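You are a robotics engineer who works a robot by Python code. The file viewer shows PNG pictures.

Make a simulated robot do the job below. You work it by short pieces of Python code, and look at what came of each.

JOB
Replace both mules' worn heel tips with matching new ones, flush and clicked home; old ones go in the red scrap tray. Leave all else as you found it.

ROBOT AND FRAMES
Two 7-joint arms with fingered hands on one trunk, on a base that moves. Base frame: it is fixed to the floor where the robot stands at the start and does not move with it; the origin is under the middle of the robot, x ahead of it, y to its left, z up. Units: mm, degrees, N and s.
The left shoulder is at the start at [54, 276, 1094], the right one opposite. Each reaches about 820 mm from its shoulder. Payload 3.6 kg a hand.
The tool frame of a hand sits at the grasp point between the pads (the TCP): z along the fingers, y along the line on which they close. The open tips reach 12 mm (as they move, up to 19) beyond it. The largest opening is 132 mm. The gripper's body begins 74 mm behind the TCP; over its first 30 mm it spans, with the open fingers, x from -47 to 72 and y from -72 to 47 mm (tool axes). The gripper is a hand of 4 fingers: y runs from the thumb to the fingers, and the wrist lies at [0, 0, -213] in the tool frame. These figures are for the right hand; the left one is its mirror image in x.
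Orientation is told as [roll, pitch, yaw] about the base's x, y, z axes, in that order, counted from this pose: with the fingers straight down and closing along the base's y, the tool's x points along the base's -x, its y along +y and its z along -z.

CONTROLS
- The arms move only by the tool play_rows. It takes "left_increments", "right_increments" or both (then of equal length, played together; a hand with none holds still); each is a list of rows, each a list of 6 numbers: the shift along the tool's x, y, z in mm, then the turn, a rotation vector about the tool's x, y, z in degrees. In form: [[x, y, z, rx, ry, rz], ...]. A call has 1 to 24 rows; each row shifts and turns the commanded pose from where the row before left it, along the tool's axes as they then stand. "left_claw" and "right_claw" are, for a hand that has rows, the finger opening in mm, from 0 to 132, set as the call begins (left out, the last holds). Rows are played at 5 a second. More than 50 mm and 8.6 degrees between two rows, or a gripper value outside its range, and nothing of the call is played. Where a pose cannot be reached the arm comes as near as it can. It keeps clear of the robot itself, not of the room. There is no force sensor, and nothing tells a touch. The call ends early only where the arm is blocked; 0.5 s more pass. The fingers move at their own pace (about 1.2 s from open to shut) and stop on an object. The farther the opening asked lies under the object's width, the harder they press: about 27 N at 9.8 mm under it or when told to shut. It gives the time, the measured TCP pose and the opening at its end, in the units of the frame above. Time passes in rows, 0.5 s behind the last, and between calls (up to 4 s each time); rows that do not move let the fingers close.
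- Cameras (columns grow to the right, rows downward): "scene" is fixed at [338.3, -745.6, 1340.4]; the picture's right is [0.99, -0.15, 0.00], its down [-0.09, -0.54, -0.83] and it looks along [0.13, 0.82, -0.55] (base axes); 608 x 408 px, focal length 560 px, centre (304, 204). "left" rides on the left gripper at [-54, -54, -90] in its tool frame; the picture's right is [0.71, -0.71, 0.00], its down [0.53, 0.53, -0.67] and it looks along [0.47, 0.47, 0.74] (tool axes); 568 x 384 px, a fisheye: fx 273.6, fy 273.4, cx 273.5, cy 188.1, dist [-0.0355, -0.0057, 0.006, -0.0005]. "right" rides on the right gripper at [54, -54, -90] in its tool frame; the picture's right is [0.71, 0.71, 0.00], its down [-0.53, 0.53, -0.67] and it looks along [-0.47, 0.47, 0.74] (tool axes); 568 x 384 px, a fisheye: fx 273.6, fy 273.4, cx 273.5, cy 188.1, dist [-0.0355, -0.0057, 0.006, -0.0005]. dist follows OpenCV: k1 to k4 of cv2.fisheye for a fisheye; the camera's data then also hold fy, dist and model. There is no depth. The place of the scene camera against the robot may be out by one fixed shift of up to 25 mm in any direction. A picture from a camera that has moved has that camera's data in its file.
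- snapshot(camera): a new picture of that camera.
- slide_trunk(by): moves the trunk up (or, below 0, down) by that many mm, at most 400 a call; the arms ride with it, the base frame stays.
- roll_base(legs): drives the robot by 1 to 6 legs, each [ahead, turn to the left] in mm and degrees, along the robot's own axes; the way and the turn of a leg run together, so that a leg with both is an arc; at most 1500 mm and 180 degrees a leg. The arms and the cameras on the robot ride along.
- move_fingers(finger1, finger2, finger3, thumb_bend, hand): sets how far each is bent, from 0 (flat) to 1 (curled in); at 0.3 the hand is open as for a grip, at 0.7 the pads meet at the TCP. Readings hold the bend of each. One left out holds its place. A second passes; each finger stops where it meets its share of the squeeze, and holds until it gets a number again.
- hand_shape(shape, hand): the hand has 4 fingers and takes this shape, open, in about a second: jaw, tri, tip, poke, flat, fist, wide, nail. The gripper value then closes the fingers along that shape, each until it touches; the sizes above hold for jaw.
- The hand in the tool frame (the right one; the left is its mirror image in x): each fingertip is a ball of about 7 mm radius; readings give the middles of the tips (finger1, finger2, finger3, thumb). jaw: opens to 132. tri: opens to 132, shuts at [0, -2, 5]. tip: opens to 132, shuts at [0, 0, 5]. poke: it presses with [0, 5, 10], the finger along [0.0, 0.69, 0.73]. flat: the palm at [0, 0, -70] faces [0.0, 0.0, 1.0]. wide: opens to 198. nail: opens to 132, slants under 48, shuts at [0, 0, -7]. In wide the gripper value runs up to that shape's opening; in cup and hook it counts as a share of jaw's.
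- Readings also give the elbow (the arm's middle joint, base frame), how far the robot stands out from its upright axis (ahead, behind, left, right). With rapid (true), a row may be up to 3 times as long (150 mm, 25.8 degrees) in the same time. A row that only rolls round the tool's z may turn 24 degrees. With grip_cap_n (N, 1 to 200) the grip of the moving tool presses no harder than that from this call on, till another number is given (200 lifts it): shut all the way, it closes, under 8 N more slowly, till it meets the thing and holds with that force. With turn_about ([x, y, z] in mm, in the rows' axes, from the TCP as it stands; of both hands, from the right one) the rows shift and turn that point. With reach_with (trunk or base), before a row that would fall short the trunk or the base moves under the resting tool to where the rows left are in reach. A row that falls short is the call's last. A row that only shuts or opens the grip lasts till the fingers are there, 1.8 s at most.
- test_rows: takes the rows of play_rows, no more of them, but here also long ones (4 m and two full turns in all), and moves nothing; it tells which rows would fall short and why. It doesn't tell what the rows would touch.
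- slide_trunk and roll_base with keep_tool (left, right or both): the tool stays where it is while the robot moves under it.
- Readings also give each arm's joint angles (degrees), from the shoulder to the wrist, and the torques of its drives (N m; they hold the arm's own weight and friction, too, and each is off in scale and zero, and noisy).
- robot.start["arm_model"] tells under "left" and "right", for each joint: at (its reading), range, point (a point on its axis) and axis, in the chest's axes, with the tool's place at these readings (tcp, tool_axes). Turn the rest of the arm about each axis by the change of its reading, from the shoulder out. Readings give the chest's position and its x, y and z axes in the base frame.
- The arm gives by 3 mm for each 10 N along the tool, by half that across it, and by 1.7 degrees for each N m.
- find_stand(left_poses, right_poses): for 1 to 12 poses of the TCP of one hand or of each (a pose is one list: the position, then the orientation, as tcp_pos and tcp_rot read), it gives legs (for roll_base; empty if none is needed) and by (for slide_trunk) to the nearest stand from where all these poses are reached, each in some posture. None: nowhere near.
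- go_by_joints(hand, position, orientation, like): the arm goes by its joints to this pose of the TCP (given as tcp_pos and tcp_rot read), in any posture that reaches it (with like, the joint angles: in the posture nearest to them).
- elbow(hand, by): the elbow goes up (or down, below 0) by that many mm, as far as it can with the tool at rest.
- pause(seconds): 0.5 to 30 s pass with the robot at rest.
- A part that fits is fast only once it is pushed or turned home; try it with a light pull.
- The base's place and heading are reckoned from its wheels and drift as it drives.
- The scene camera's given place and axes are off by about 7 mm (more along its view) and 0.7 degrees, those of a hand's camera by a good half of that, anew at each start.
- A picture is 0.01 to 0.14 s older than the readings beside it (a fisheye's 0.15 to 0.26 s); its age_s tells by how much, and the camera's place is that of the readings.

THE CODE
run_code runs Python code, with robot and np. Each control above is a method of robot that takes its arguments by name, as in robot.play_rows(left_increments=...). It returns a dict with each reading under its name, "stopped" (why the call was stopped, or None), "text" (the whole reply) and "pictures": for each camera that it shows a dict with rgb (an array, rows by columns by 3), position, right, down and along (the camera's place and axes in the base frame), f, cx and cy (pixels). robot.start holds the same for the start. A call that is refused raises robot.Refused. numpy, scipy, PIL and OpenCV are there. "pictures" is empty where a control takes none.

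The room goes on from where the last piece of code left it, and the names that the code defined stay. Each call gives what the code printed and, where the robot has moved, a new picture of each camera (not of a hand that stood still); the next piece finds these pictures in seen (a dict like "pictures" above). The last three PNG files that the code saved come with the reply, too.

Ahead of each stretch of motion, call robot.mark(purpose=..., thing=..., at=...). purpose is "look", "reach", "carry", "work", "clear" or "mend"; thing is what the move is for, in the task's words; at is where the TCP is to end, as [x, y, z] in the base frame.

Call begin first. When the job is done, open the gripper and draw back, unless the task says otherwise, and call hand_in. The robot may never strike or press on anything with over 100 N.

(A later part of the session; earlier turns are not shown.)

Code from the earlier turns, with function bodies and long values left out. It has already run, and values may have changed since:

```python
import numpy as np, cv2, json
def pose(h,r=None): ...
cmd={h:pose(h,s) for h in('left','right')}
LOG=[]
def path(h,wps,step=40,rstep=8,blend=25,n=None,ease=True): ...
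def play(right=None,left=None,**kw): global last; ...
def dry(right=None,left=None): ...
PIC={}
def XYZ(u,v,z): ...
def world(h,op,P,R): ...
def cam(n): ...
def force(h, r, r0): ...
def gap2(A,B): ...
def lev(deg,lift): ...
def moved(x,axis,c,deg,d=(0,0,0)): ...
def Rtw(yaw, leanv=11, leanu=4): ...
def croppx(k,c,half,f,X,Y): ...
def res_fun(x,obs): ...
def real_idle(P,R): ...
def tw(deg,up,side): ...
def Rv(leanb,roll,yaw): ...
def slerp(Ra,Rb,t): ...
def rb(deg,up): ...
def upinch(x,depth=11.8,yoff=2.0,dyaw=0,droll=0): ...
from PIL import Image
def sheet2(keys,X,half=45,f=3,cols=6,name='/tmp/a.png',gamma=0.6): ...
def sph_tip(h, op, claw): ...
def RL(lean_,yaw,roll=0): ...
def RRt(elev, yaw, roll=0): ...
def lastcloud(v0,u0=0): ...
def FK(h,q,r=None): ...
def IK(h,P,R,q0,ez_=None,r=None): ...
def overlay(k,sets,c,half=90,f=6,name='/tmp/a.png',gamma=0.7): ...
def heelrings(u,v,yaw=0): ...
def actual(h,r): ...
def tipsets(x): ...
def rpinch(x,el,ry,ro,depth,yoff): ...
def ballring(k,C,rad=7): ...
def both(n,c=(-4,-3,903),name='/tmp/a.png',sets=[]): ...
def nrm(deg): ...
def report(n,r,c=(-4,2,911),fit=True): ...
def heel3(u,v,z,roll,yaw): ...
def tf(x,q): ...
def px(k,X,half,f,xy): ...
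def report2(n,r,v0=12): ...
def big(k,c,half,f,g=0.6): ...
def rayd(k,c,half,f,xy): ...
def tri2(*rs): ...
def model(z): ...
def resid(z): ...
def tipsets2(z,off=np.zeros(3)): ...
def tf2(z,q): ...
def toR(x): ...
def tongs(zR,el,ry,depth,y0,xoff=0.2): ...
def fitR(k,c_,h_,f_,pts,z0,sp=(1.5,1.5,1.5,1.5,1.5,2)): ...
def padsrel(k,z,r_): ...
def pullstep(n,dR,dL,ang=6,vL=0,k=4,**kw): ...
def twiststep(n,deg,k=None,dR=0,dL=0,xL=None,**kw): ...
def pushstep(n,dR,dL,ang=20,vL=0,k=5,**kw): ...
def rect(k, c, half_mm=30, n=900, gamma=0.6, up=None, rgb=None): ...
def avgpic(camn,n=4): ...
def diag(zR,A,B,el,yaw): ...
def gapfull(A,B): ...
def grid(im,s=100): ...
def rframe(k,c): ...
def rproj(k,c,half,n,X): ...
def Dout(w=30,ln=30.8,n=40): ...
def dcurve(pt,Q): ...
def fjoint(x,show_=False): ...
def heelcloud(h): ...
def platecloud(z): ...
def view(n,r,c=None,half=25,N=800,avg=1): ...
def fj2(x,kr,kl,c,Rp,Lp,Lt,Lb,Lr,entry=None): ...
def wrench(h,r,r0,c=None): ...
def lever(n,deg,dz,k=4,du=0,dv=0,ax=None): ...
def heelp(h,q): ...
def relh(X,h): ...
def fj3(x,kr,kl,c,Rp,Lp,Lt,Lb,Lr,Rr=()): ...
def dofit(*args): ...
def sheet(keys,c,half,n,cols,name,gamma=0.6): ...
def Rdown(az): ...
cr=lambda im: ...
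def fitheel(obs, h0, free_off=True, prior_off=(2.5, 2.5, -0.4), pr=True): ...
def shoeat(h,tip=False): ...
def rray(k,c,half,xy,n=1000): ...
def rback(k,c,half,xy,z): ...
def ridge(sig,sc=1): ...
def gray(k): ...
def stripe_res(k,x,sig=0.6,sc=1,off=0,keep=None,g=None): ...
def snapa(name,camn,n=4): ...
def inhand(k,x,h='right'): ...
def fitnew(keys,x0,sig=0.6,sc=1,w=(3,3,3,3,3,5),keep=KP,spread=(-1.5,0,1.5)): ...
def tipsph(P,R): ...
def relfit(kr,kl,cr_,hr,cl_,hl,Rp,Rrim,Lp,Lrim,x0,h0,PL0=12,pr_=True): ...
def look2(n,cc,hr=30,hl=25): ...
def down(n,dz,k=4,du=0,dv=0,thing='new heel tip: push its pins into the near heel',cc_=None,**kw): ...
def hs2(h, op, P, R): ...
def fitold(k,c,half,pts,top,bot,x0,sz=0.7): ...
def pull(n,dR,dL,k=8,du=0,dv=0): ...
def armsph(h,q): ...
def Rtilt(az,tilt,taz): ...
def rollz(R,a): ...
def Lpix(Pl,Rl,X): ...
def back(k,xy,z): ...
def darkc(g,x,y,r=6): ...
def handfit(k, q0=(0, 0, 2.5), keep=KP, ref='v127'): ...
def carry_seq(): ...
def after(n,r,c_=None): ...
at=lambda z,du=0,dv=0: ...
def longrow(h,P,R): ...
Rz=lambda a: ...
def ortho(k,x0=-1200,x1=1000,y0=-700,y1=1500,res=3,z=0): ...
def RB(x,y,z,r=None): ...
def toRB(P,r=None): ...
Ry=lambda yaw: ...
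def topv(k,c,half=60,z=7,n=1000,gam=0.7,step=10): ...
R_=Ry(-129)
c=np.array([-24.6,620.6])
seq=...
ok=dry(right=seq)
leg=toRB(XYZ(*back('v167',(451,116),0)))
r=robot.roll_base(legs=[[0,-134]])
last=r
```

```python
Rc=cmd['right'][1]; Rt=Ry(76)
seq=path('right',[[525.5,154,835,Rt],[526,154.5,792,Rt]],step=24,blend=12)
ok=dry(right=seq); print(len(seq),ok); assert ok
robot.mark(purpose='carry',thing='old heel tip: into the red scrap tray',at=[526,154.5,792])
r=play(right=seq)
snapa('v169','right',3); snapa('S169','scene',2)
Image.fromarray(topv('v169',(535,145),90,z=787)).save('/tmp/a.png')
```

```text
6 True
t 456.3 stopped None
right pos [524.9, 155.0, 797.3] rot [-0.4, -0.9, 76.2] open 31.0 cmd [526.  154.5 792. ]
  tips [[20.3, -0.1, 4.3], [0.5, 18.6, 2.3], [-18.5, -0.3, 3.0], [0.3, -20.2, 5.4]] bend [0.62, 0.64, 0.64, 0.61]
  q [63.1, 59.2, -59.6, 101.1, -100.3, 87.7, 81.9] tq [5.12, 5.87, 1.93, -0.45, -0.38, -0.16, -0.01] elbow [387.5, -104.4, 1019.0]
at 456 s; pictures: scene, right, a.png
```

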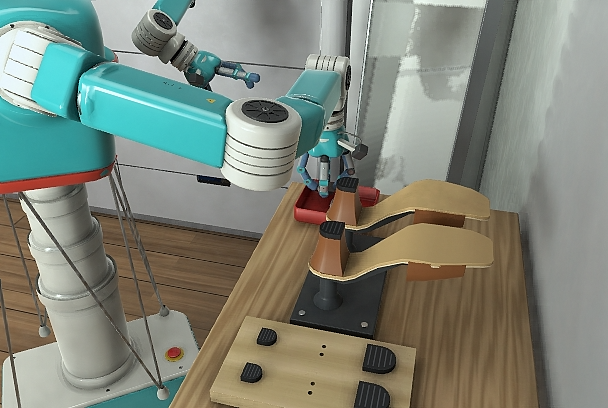

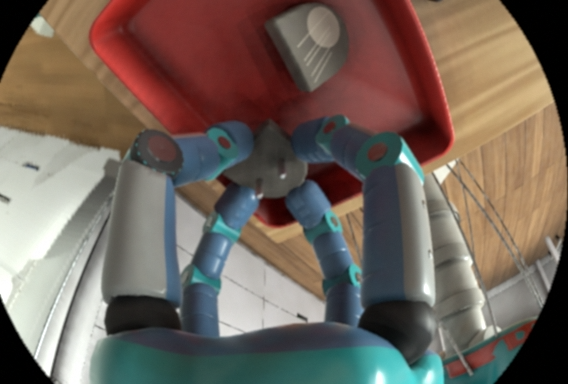

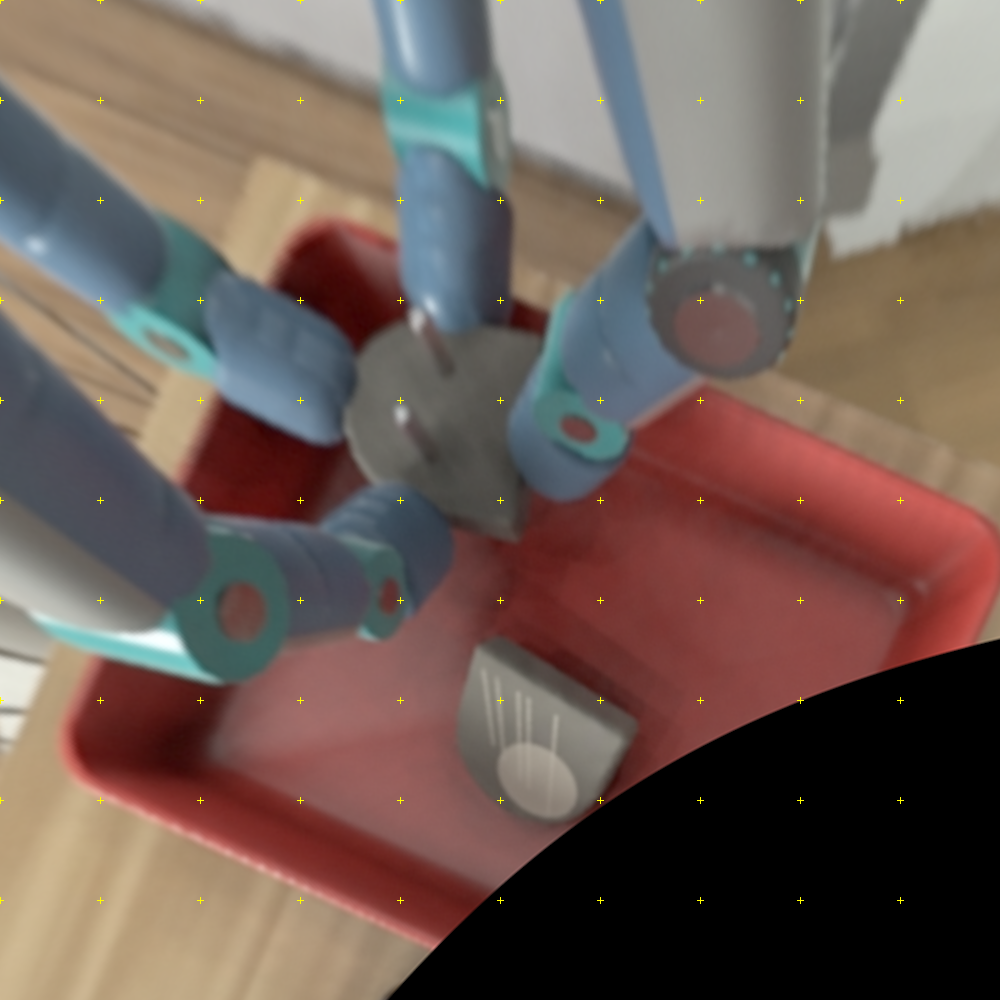

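```python
def tv2w(k,c,half,z0,xy,z):
    p=cam(k); o=np.array(p['position']); X=np.array([c[0]+(xy[0]-500)*half/500,c[1]-(xy[1]-500)*half/500,z0]); return o+(X-o)*(z-o[2])/(z0-o[2])
A_=np.array([.922,-.387,0]);B_=np.array([.387,.922,0])
for z in (787,800,806,812):
    e1=[tv2w('v168',(530,120),200,787,xy,z) for xy in ((745,408),(440,580),(345,495),(752,450))]
    e2=[tv2w('v169',(535,145),90,787,xy,z) for xy in ((900,465),(250,865),(180,480),(990,600))]
    print(z,[round(float(e@d),1) for e,d in zip(e1,(B_,B_,A_,A_))],[round(float(e@d),1) for e,d in zip(e2,(B_,B_,A_,A_))])
P=pose('right',last)[0]; print('tcp a,b',P@A_,P@B_,force('right',last,LOG[-2]))
for z in (764,775,785): print([ (round(float(tv2w('v169',(535,145),90,787,xy,z)@A_),1),round(float(tv2w('v169',(535,145),90,787,xy,z)@B_),1)) for xy in ((480,645),(635,725),(210,750),(905,600))], [ (round(float(tv2w('v168',(530,120),200,787,xy,z)@A_),1),round(float(tv2w('v168',(530,120),200,787,xy,z)@B_),1)) for xy in ((524,472),(592,510),(380,533),(725,445))])
a=PIC['S161']['avg'][165:240,280:400]; b=PIC['S169']['avg'][165:240,280:400]
Image.fromarray(np.clip(np.vstack([a,b]),0,255).astype(np.uint8)).resize((960,1200),Image.BICUBIC).save('/tmp/a.png')
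```

```text
787 [387.6, 277.0, 384.3, 527.4] [374.4, 262.7, 382.7, 525.4]
800 [381.4, 278.1, 391.2, 524.9] [364.9, 267.8, 395.8, 519.9]
806 [378.6, 278.6, 394.4, 523.8] [360.5, 270.2, 401.8, 517.3]
812 [375.7, 279.1, 397.5, 522.6] [356.1, 272.5, 407.9, 514.7]
tcp a,b 423.9728 346.04630000000003 [ 4.7 -2.4 -8.8]
[(434.9, 318.4), (473.5, 315.4), (388.7, 273.8), (517.9, 364.1)] [(441.8, 334.0), (476.4, 330.1), (393.1, 284.0), (519.9, 379.8)]
[(439.2, 316.9), (474.3, 314.2), (397.2, 276.3), (514.8, 358.5)] [(444.2, 332.0), (477.0, 328.3), (397.8, 284.5), (518.3, 375.5)]
[(443.2, 315.6), (475.1, 313.0), (404.9, 278.6), (511.9, 353.4)] [(446.3, 330.2), (477.6, 326.6), (402.2, 284.9), (517.0, 371.6)]
at 456 s; pictures: a.png
```

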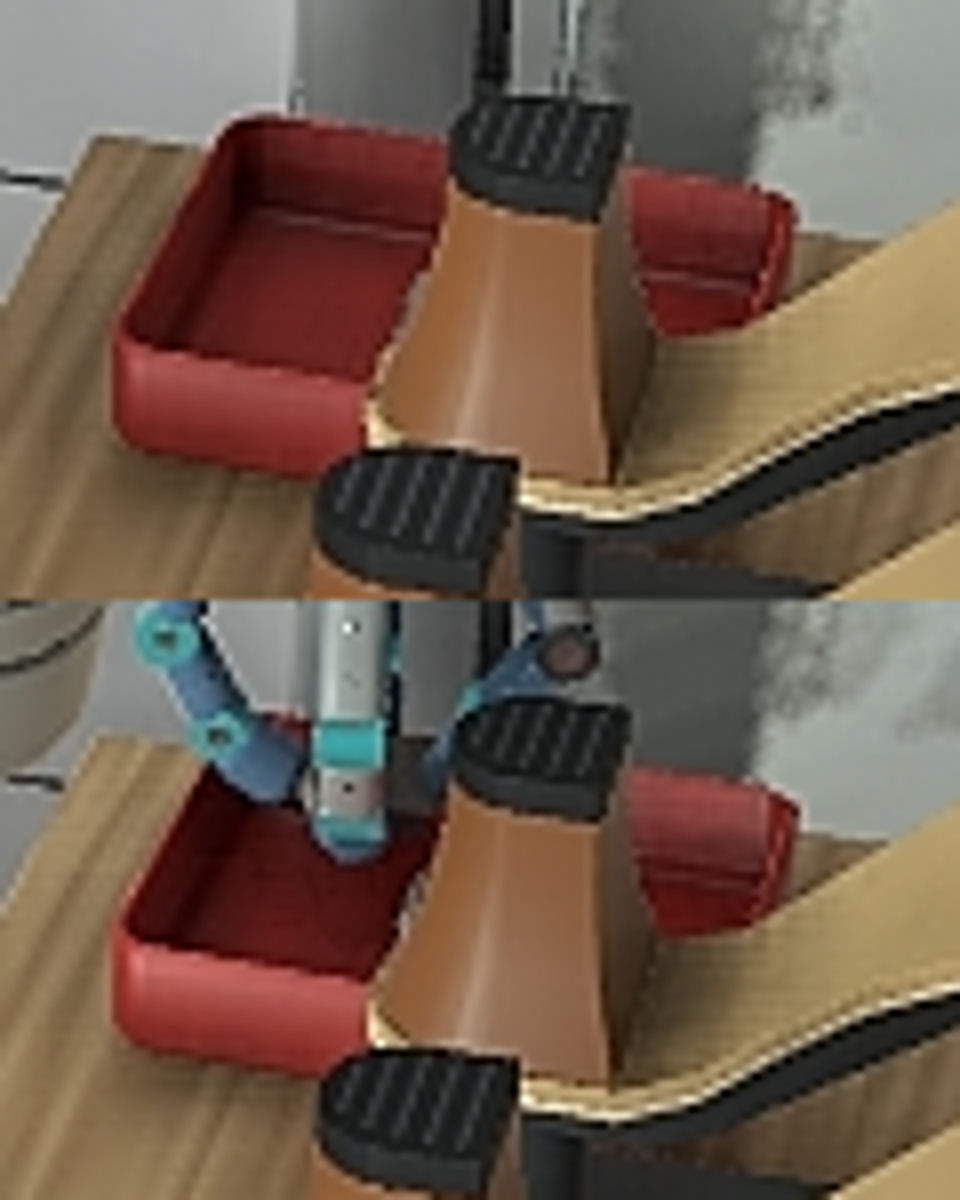

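```python
Pc,Rc=cmd['right']
tg=Pc-13*B_+1*A_; tg[2]=788
robot.mark(purpose='carry',thing='old heel tip: into the red scrap tray',at=tg.round(1).tolist())
r=play(right=[(np.r_[Pc[:2]-2*B_[:2],798],Rc),(np.r_[Pc[:2]-10*B_[:2],797],Rc),(np.r_[tg[:2],792],Rc),(tg,Rc)])
snapa('v170','right',2)
Image.fromarray(topv('v170',(535,145),90,z=787)).save('/tmp/a.png')
print(force('right',r,LOG[-3]))
```

```text
t 457.6 stopped None
right pos [522.3, 142.5, 787.8] rot [0.1, -0.3, 76.2] open 30.8 cmd [521.9 142.1 788. ]
  tips [[20.9, 0.2, 4.5], [0.5, 18.6, 2.3], [-19.9, -0.3, 4.0], [0.3, -20.2, 5.4]] bend [0.63, 0.64, 0.63, 0.61]
  q [61.5, 60.8, -59.8, 102.2, -100.6, 87.0, 81.3] tq [8.23, 7.06, 4.42, -0.2, 0.1, -0.18, -0.09] elbow [384.1, -116.0, 1021.5]
[ 2.8 -4.4 -0. ]
at 458 s; pictures: scene, right, a.png
```

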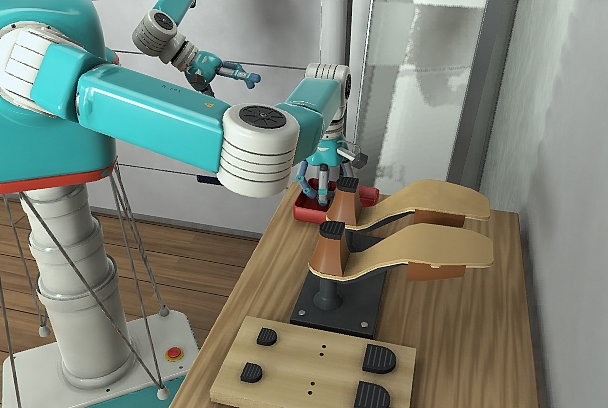

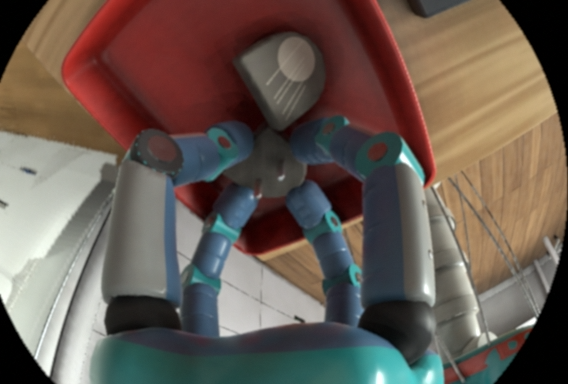

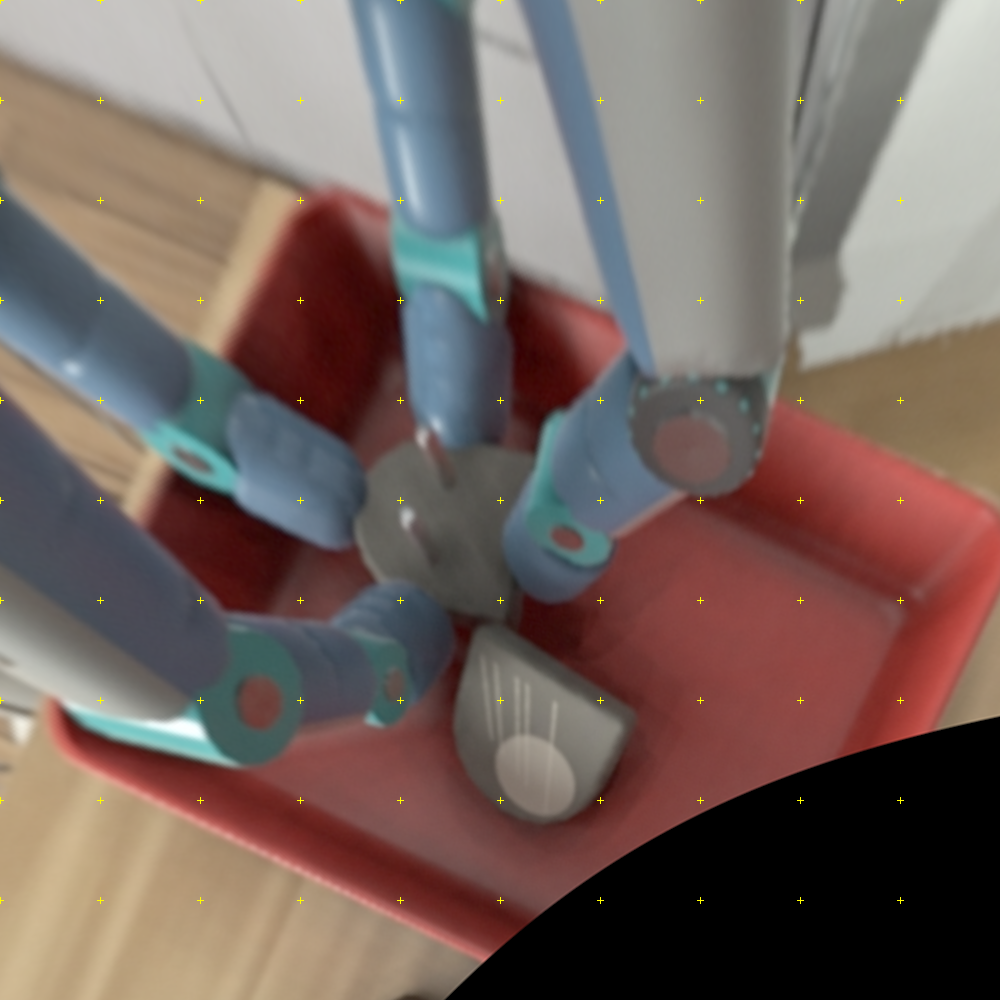

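```python
Pc,Rc=cmd['right']
robot.mark(purpose='clear',thing='old heel tip in the red scrap tray: let go and draw back',at=[440,160,930])
r=play(right=[(np.r_[Pc[:2],z],Rc) for z in (788,788,790,800,818,835)],right_claw=39)
snapa('v171','right',3)
seq=path('right',[[505,146,885,Rc],[440,160,930,Rc]],step=35,blend=20)
print(dry(right=seq),min(gap2(world('right',[100]*4,P,R),actual('left',last))[0] for P,R in seq))
r=play(right=seq,right_claw=100)
snapa('v172','right',4); snapa('S172','scene',6)
Image.fromarray(topv('v171',(545,125),90,z=770)).save('/tmp/a.png')
Image.fromarray(np.clip(PIC['S172']['avg'][160:408,200:530],0,255).astype(np.uint8)).resize((1485,1116),Image.BICUBIC).save('/tmp/b.png')
```

```text
t 460.8 stopped None
right pos [521.8, 143.5, 833.4] rot [0.1, -0.2, 76.2] open 39.3 cmd [521.9 142.1 835. ]
  tips [[25.7, 0.1, 5.8], [0.3, 26.6, 5.0], [-25.6, -0.4, 5.4], [0.0, -26.1, 5.1]] bend [0.58, 0.59, 0.59, 0.58]
  q [65.3, 62.8, -57.3, 104.0, -96.2, 91.5, 82.2] tq [8.64, 7.74, 5.11, -0.02, -0.03, -0.08, -0.02] elbow [388.5, -112.6, 1045.6]
True 100.3
t 462.3 stopped None
right pos [438.4, 161.3, 928.2] rot [0.0, -0.2, 76.2] open 96.7 cmd [440. 160. 930.]
  tips [[56.0, -0.1, 5.5], [-0.8, 56.1, 4.7], [-56.1, -0.4, 5.0], [0.2, -56.9, 5.5]] bend [0.4, 0.4, 0.4, 0.41]
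  q [73.0, 66.8, -50.7, 121.5, -83.5, 100.3, 99.5] tq [8.35, 5.74, 4.76, -1.09, 0.03, 0.03, -0.07] elbow [384.2, -120.1, 1087.9]
at 462 s; pictures: scene, right, a.png, b.png
```

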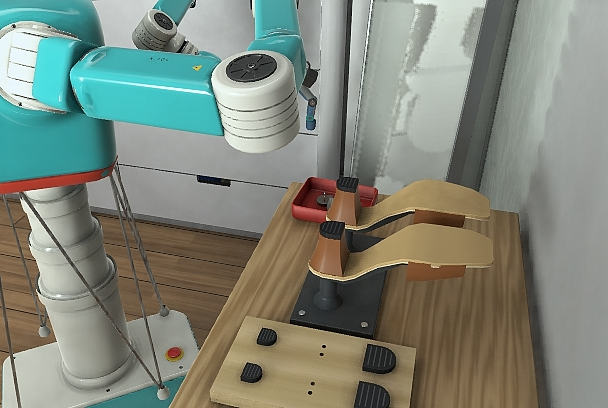

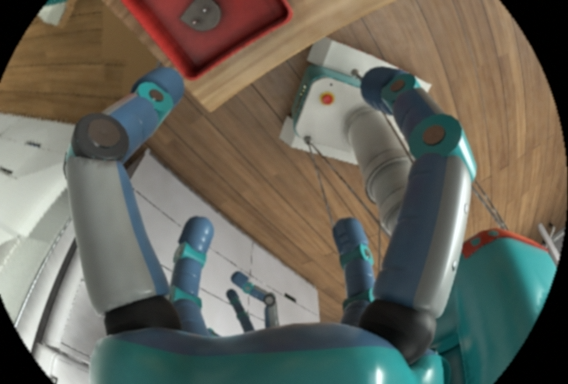

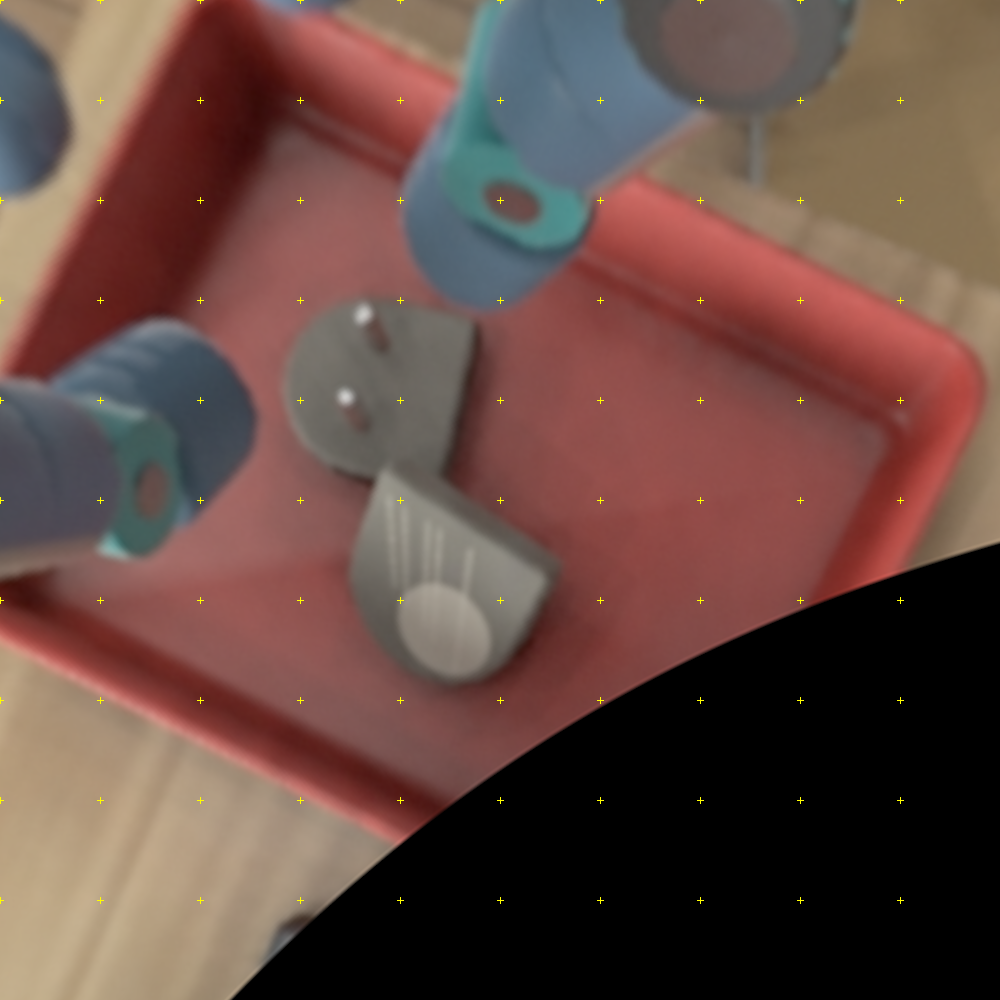

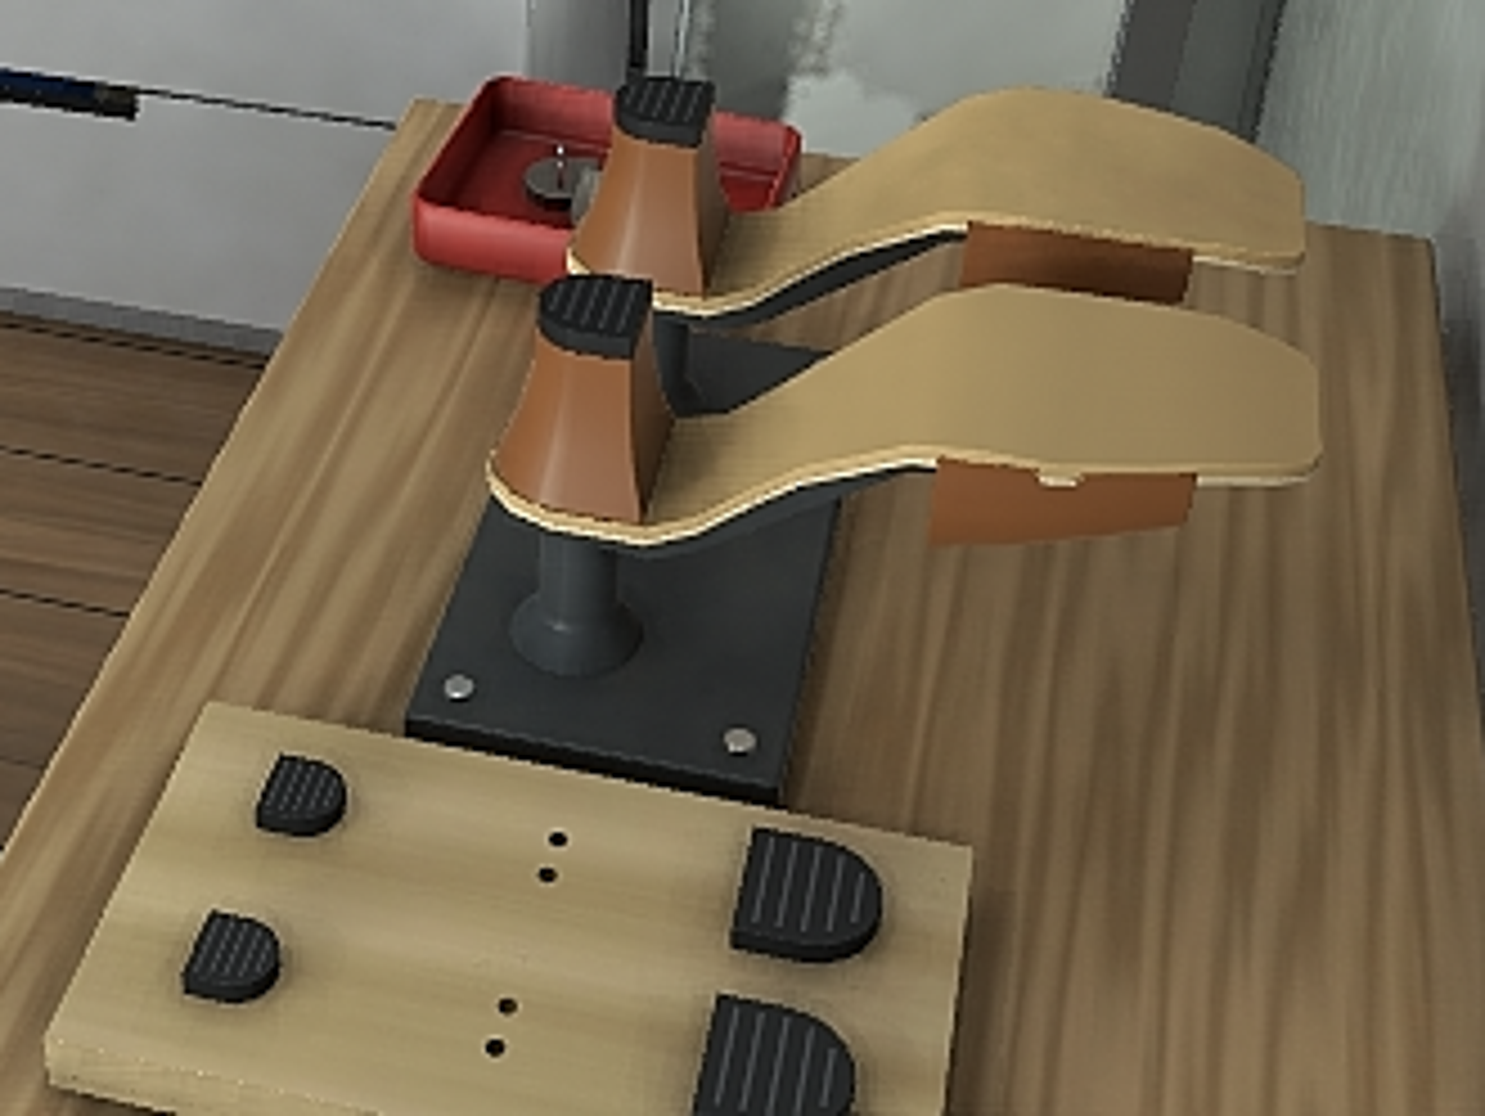

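```python
s_=robot.start['pictures']['scene']['rgb'].astype(float); e_=PIC['S172']['avg']
crop=lambda im:np.array(Image.fromarray(np.clip(im[160:408,200:530],0,255).astype(np.uint8)).resize((990,744),Image.BICUBIC))
bl=np.clip(np.abs(s_-e_)*3,0,255)
Image.fromarray(np.vstack([np.hstack([crop(s_),crop(e_)]),np.hstack([crop((s_+e_)/2),crop(bl)])])).save('/tmp/a.png')
print(last['left_opening'],last['right_opening'],last['left_tcp_pos'],last['right_tcp_pos'])
```

```text
94.1 96.7 [383.2, 395.1, 879.8] [438.4, 161.3, 928.2]
at 462 s; pictures: a.png
```

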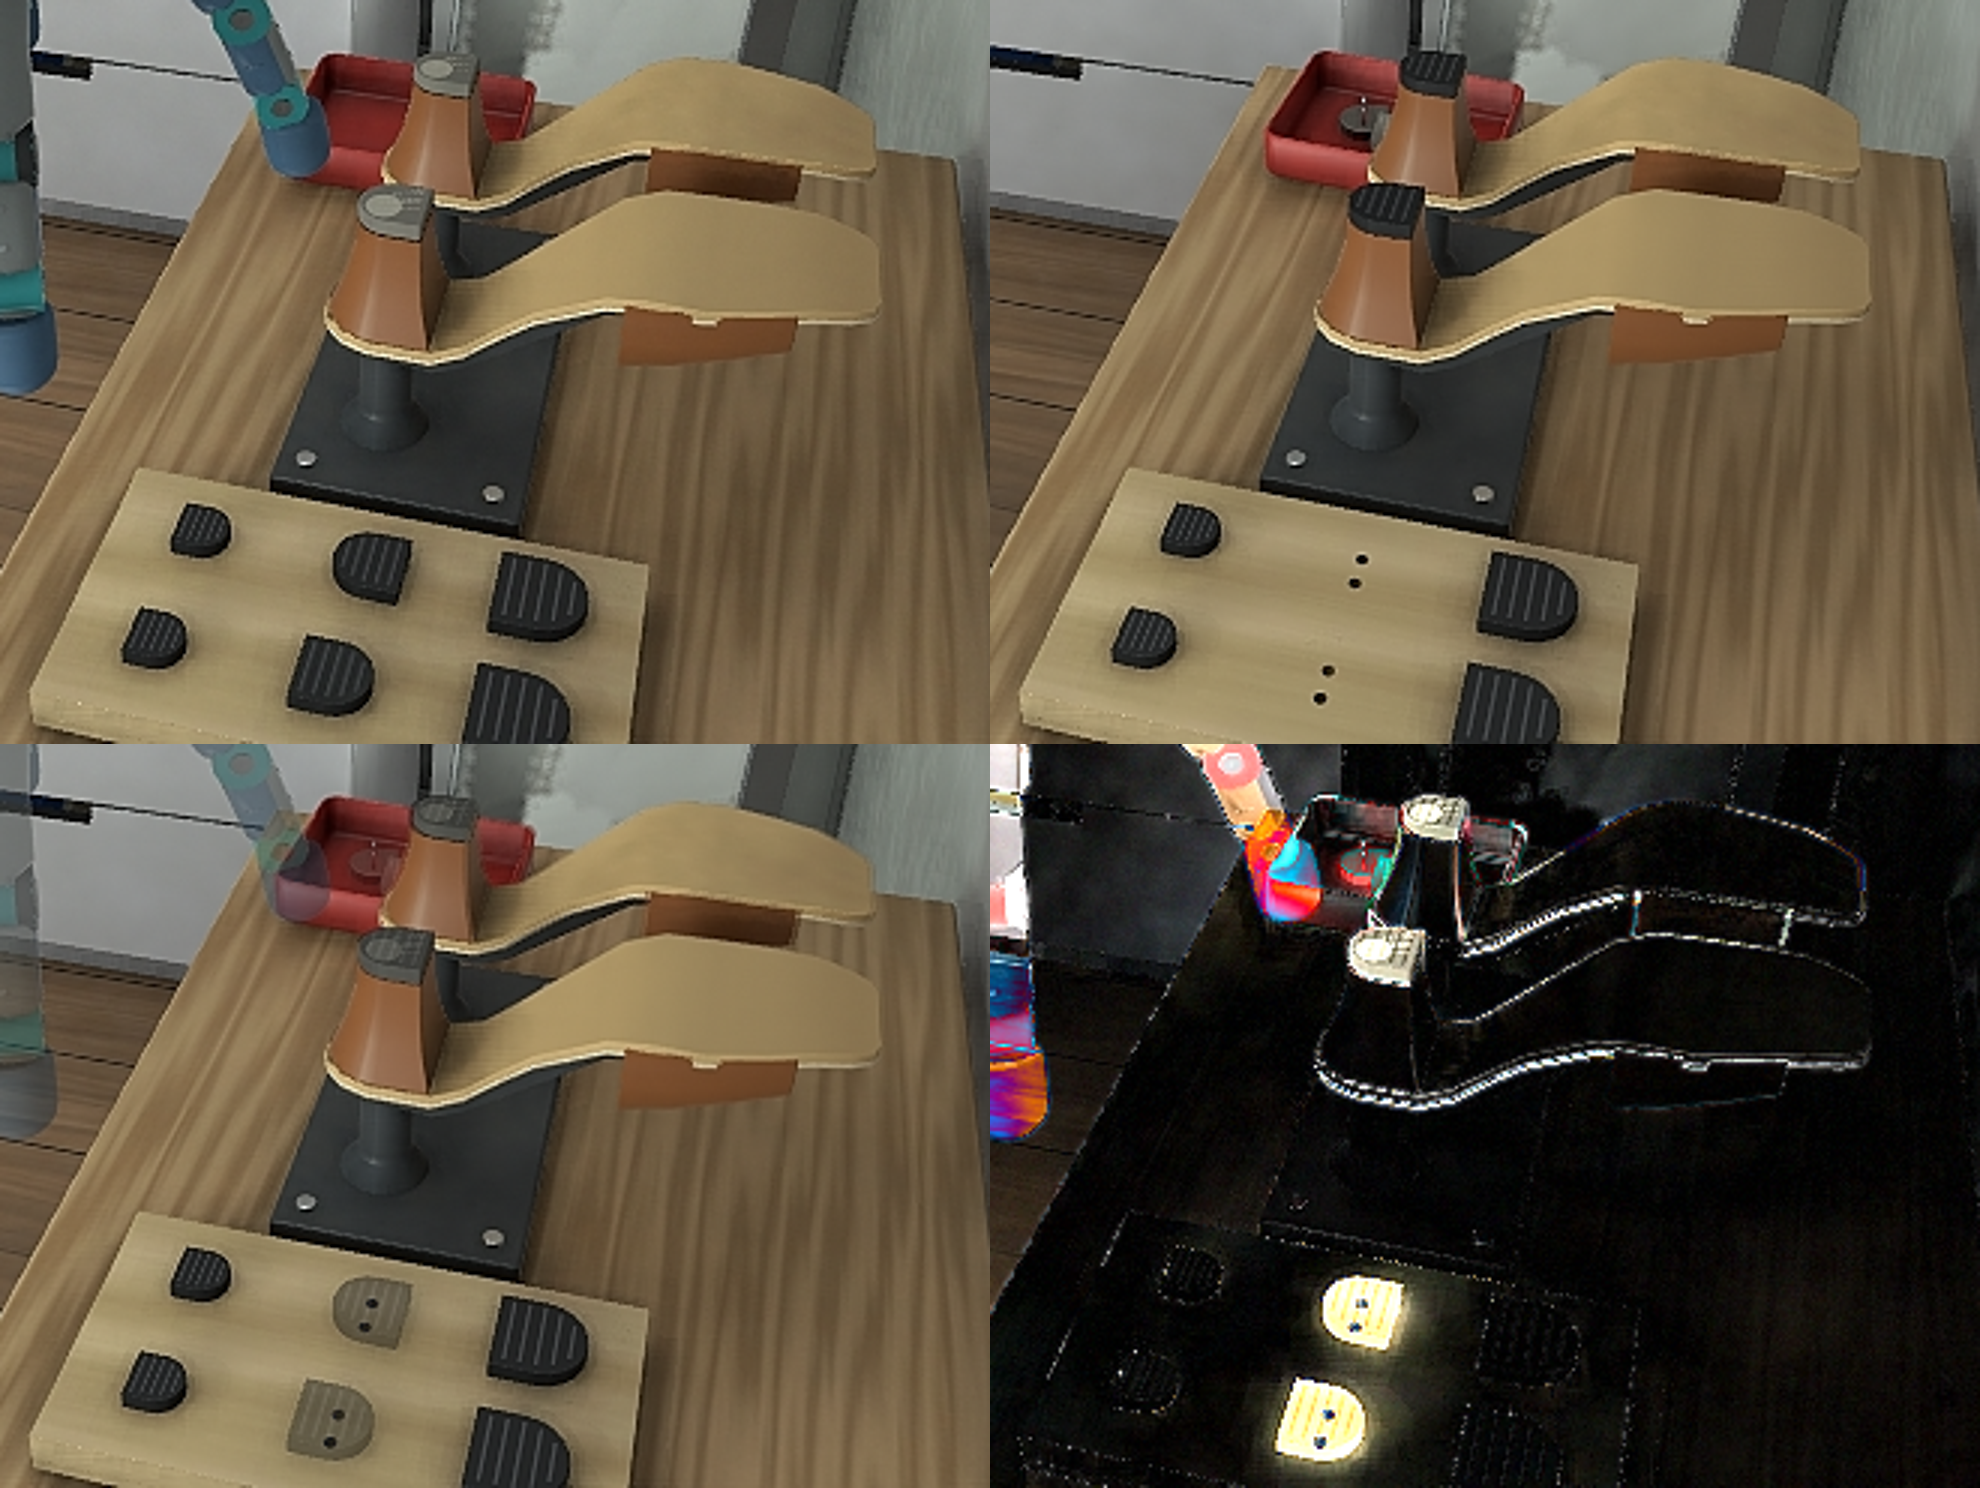

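Request:
hand_in()

```text
Handed in.
```

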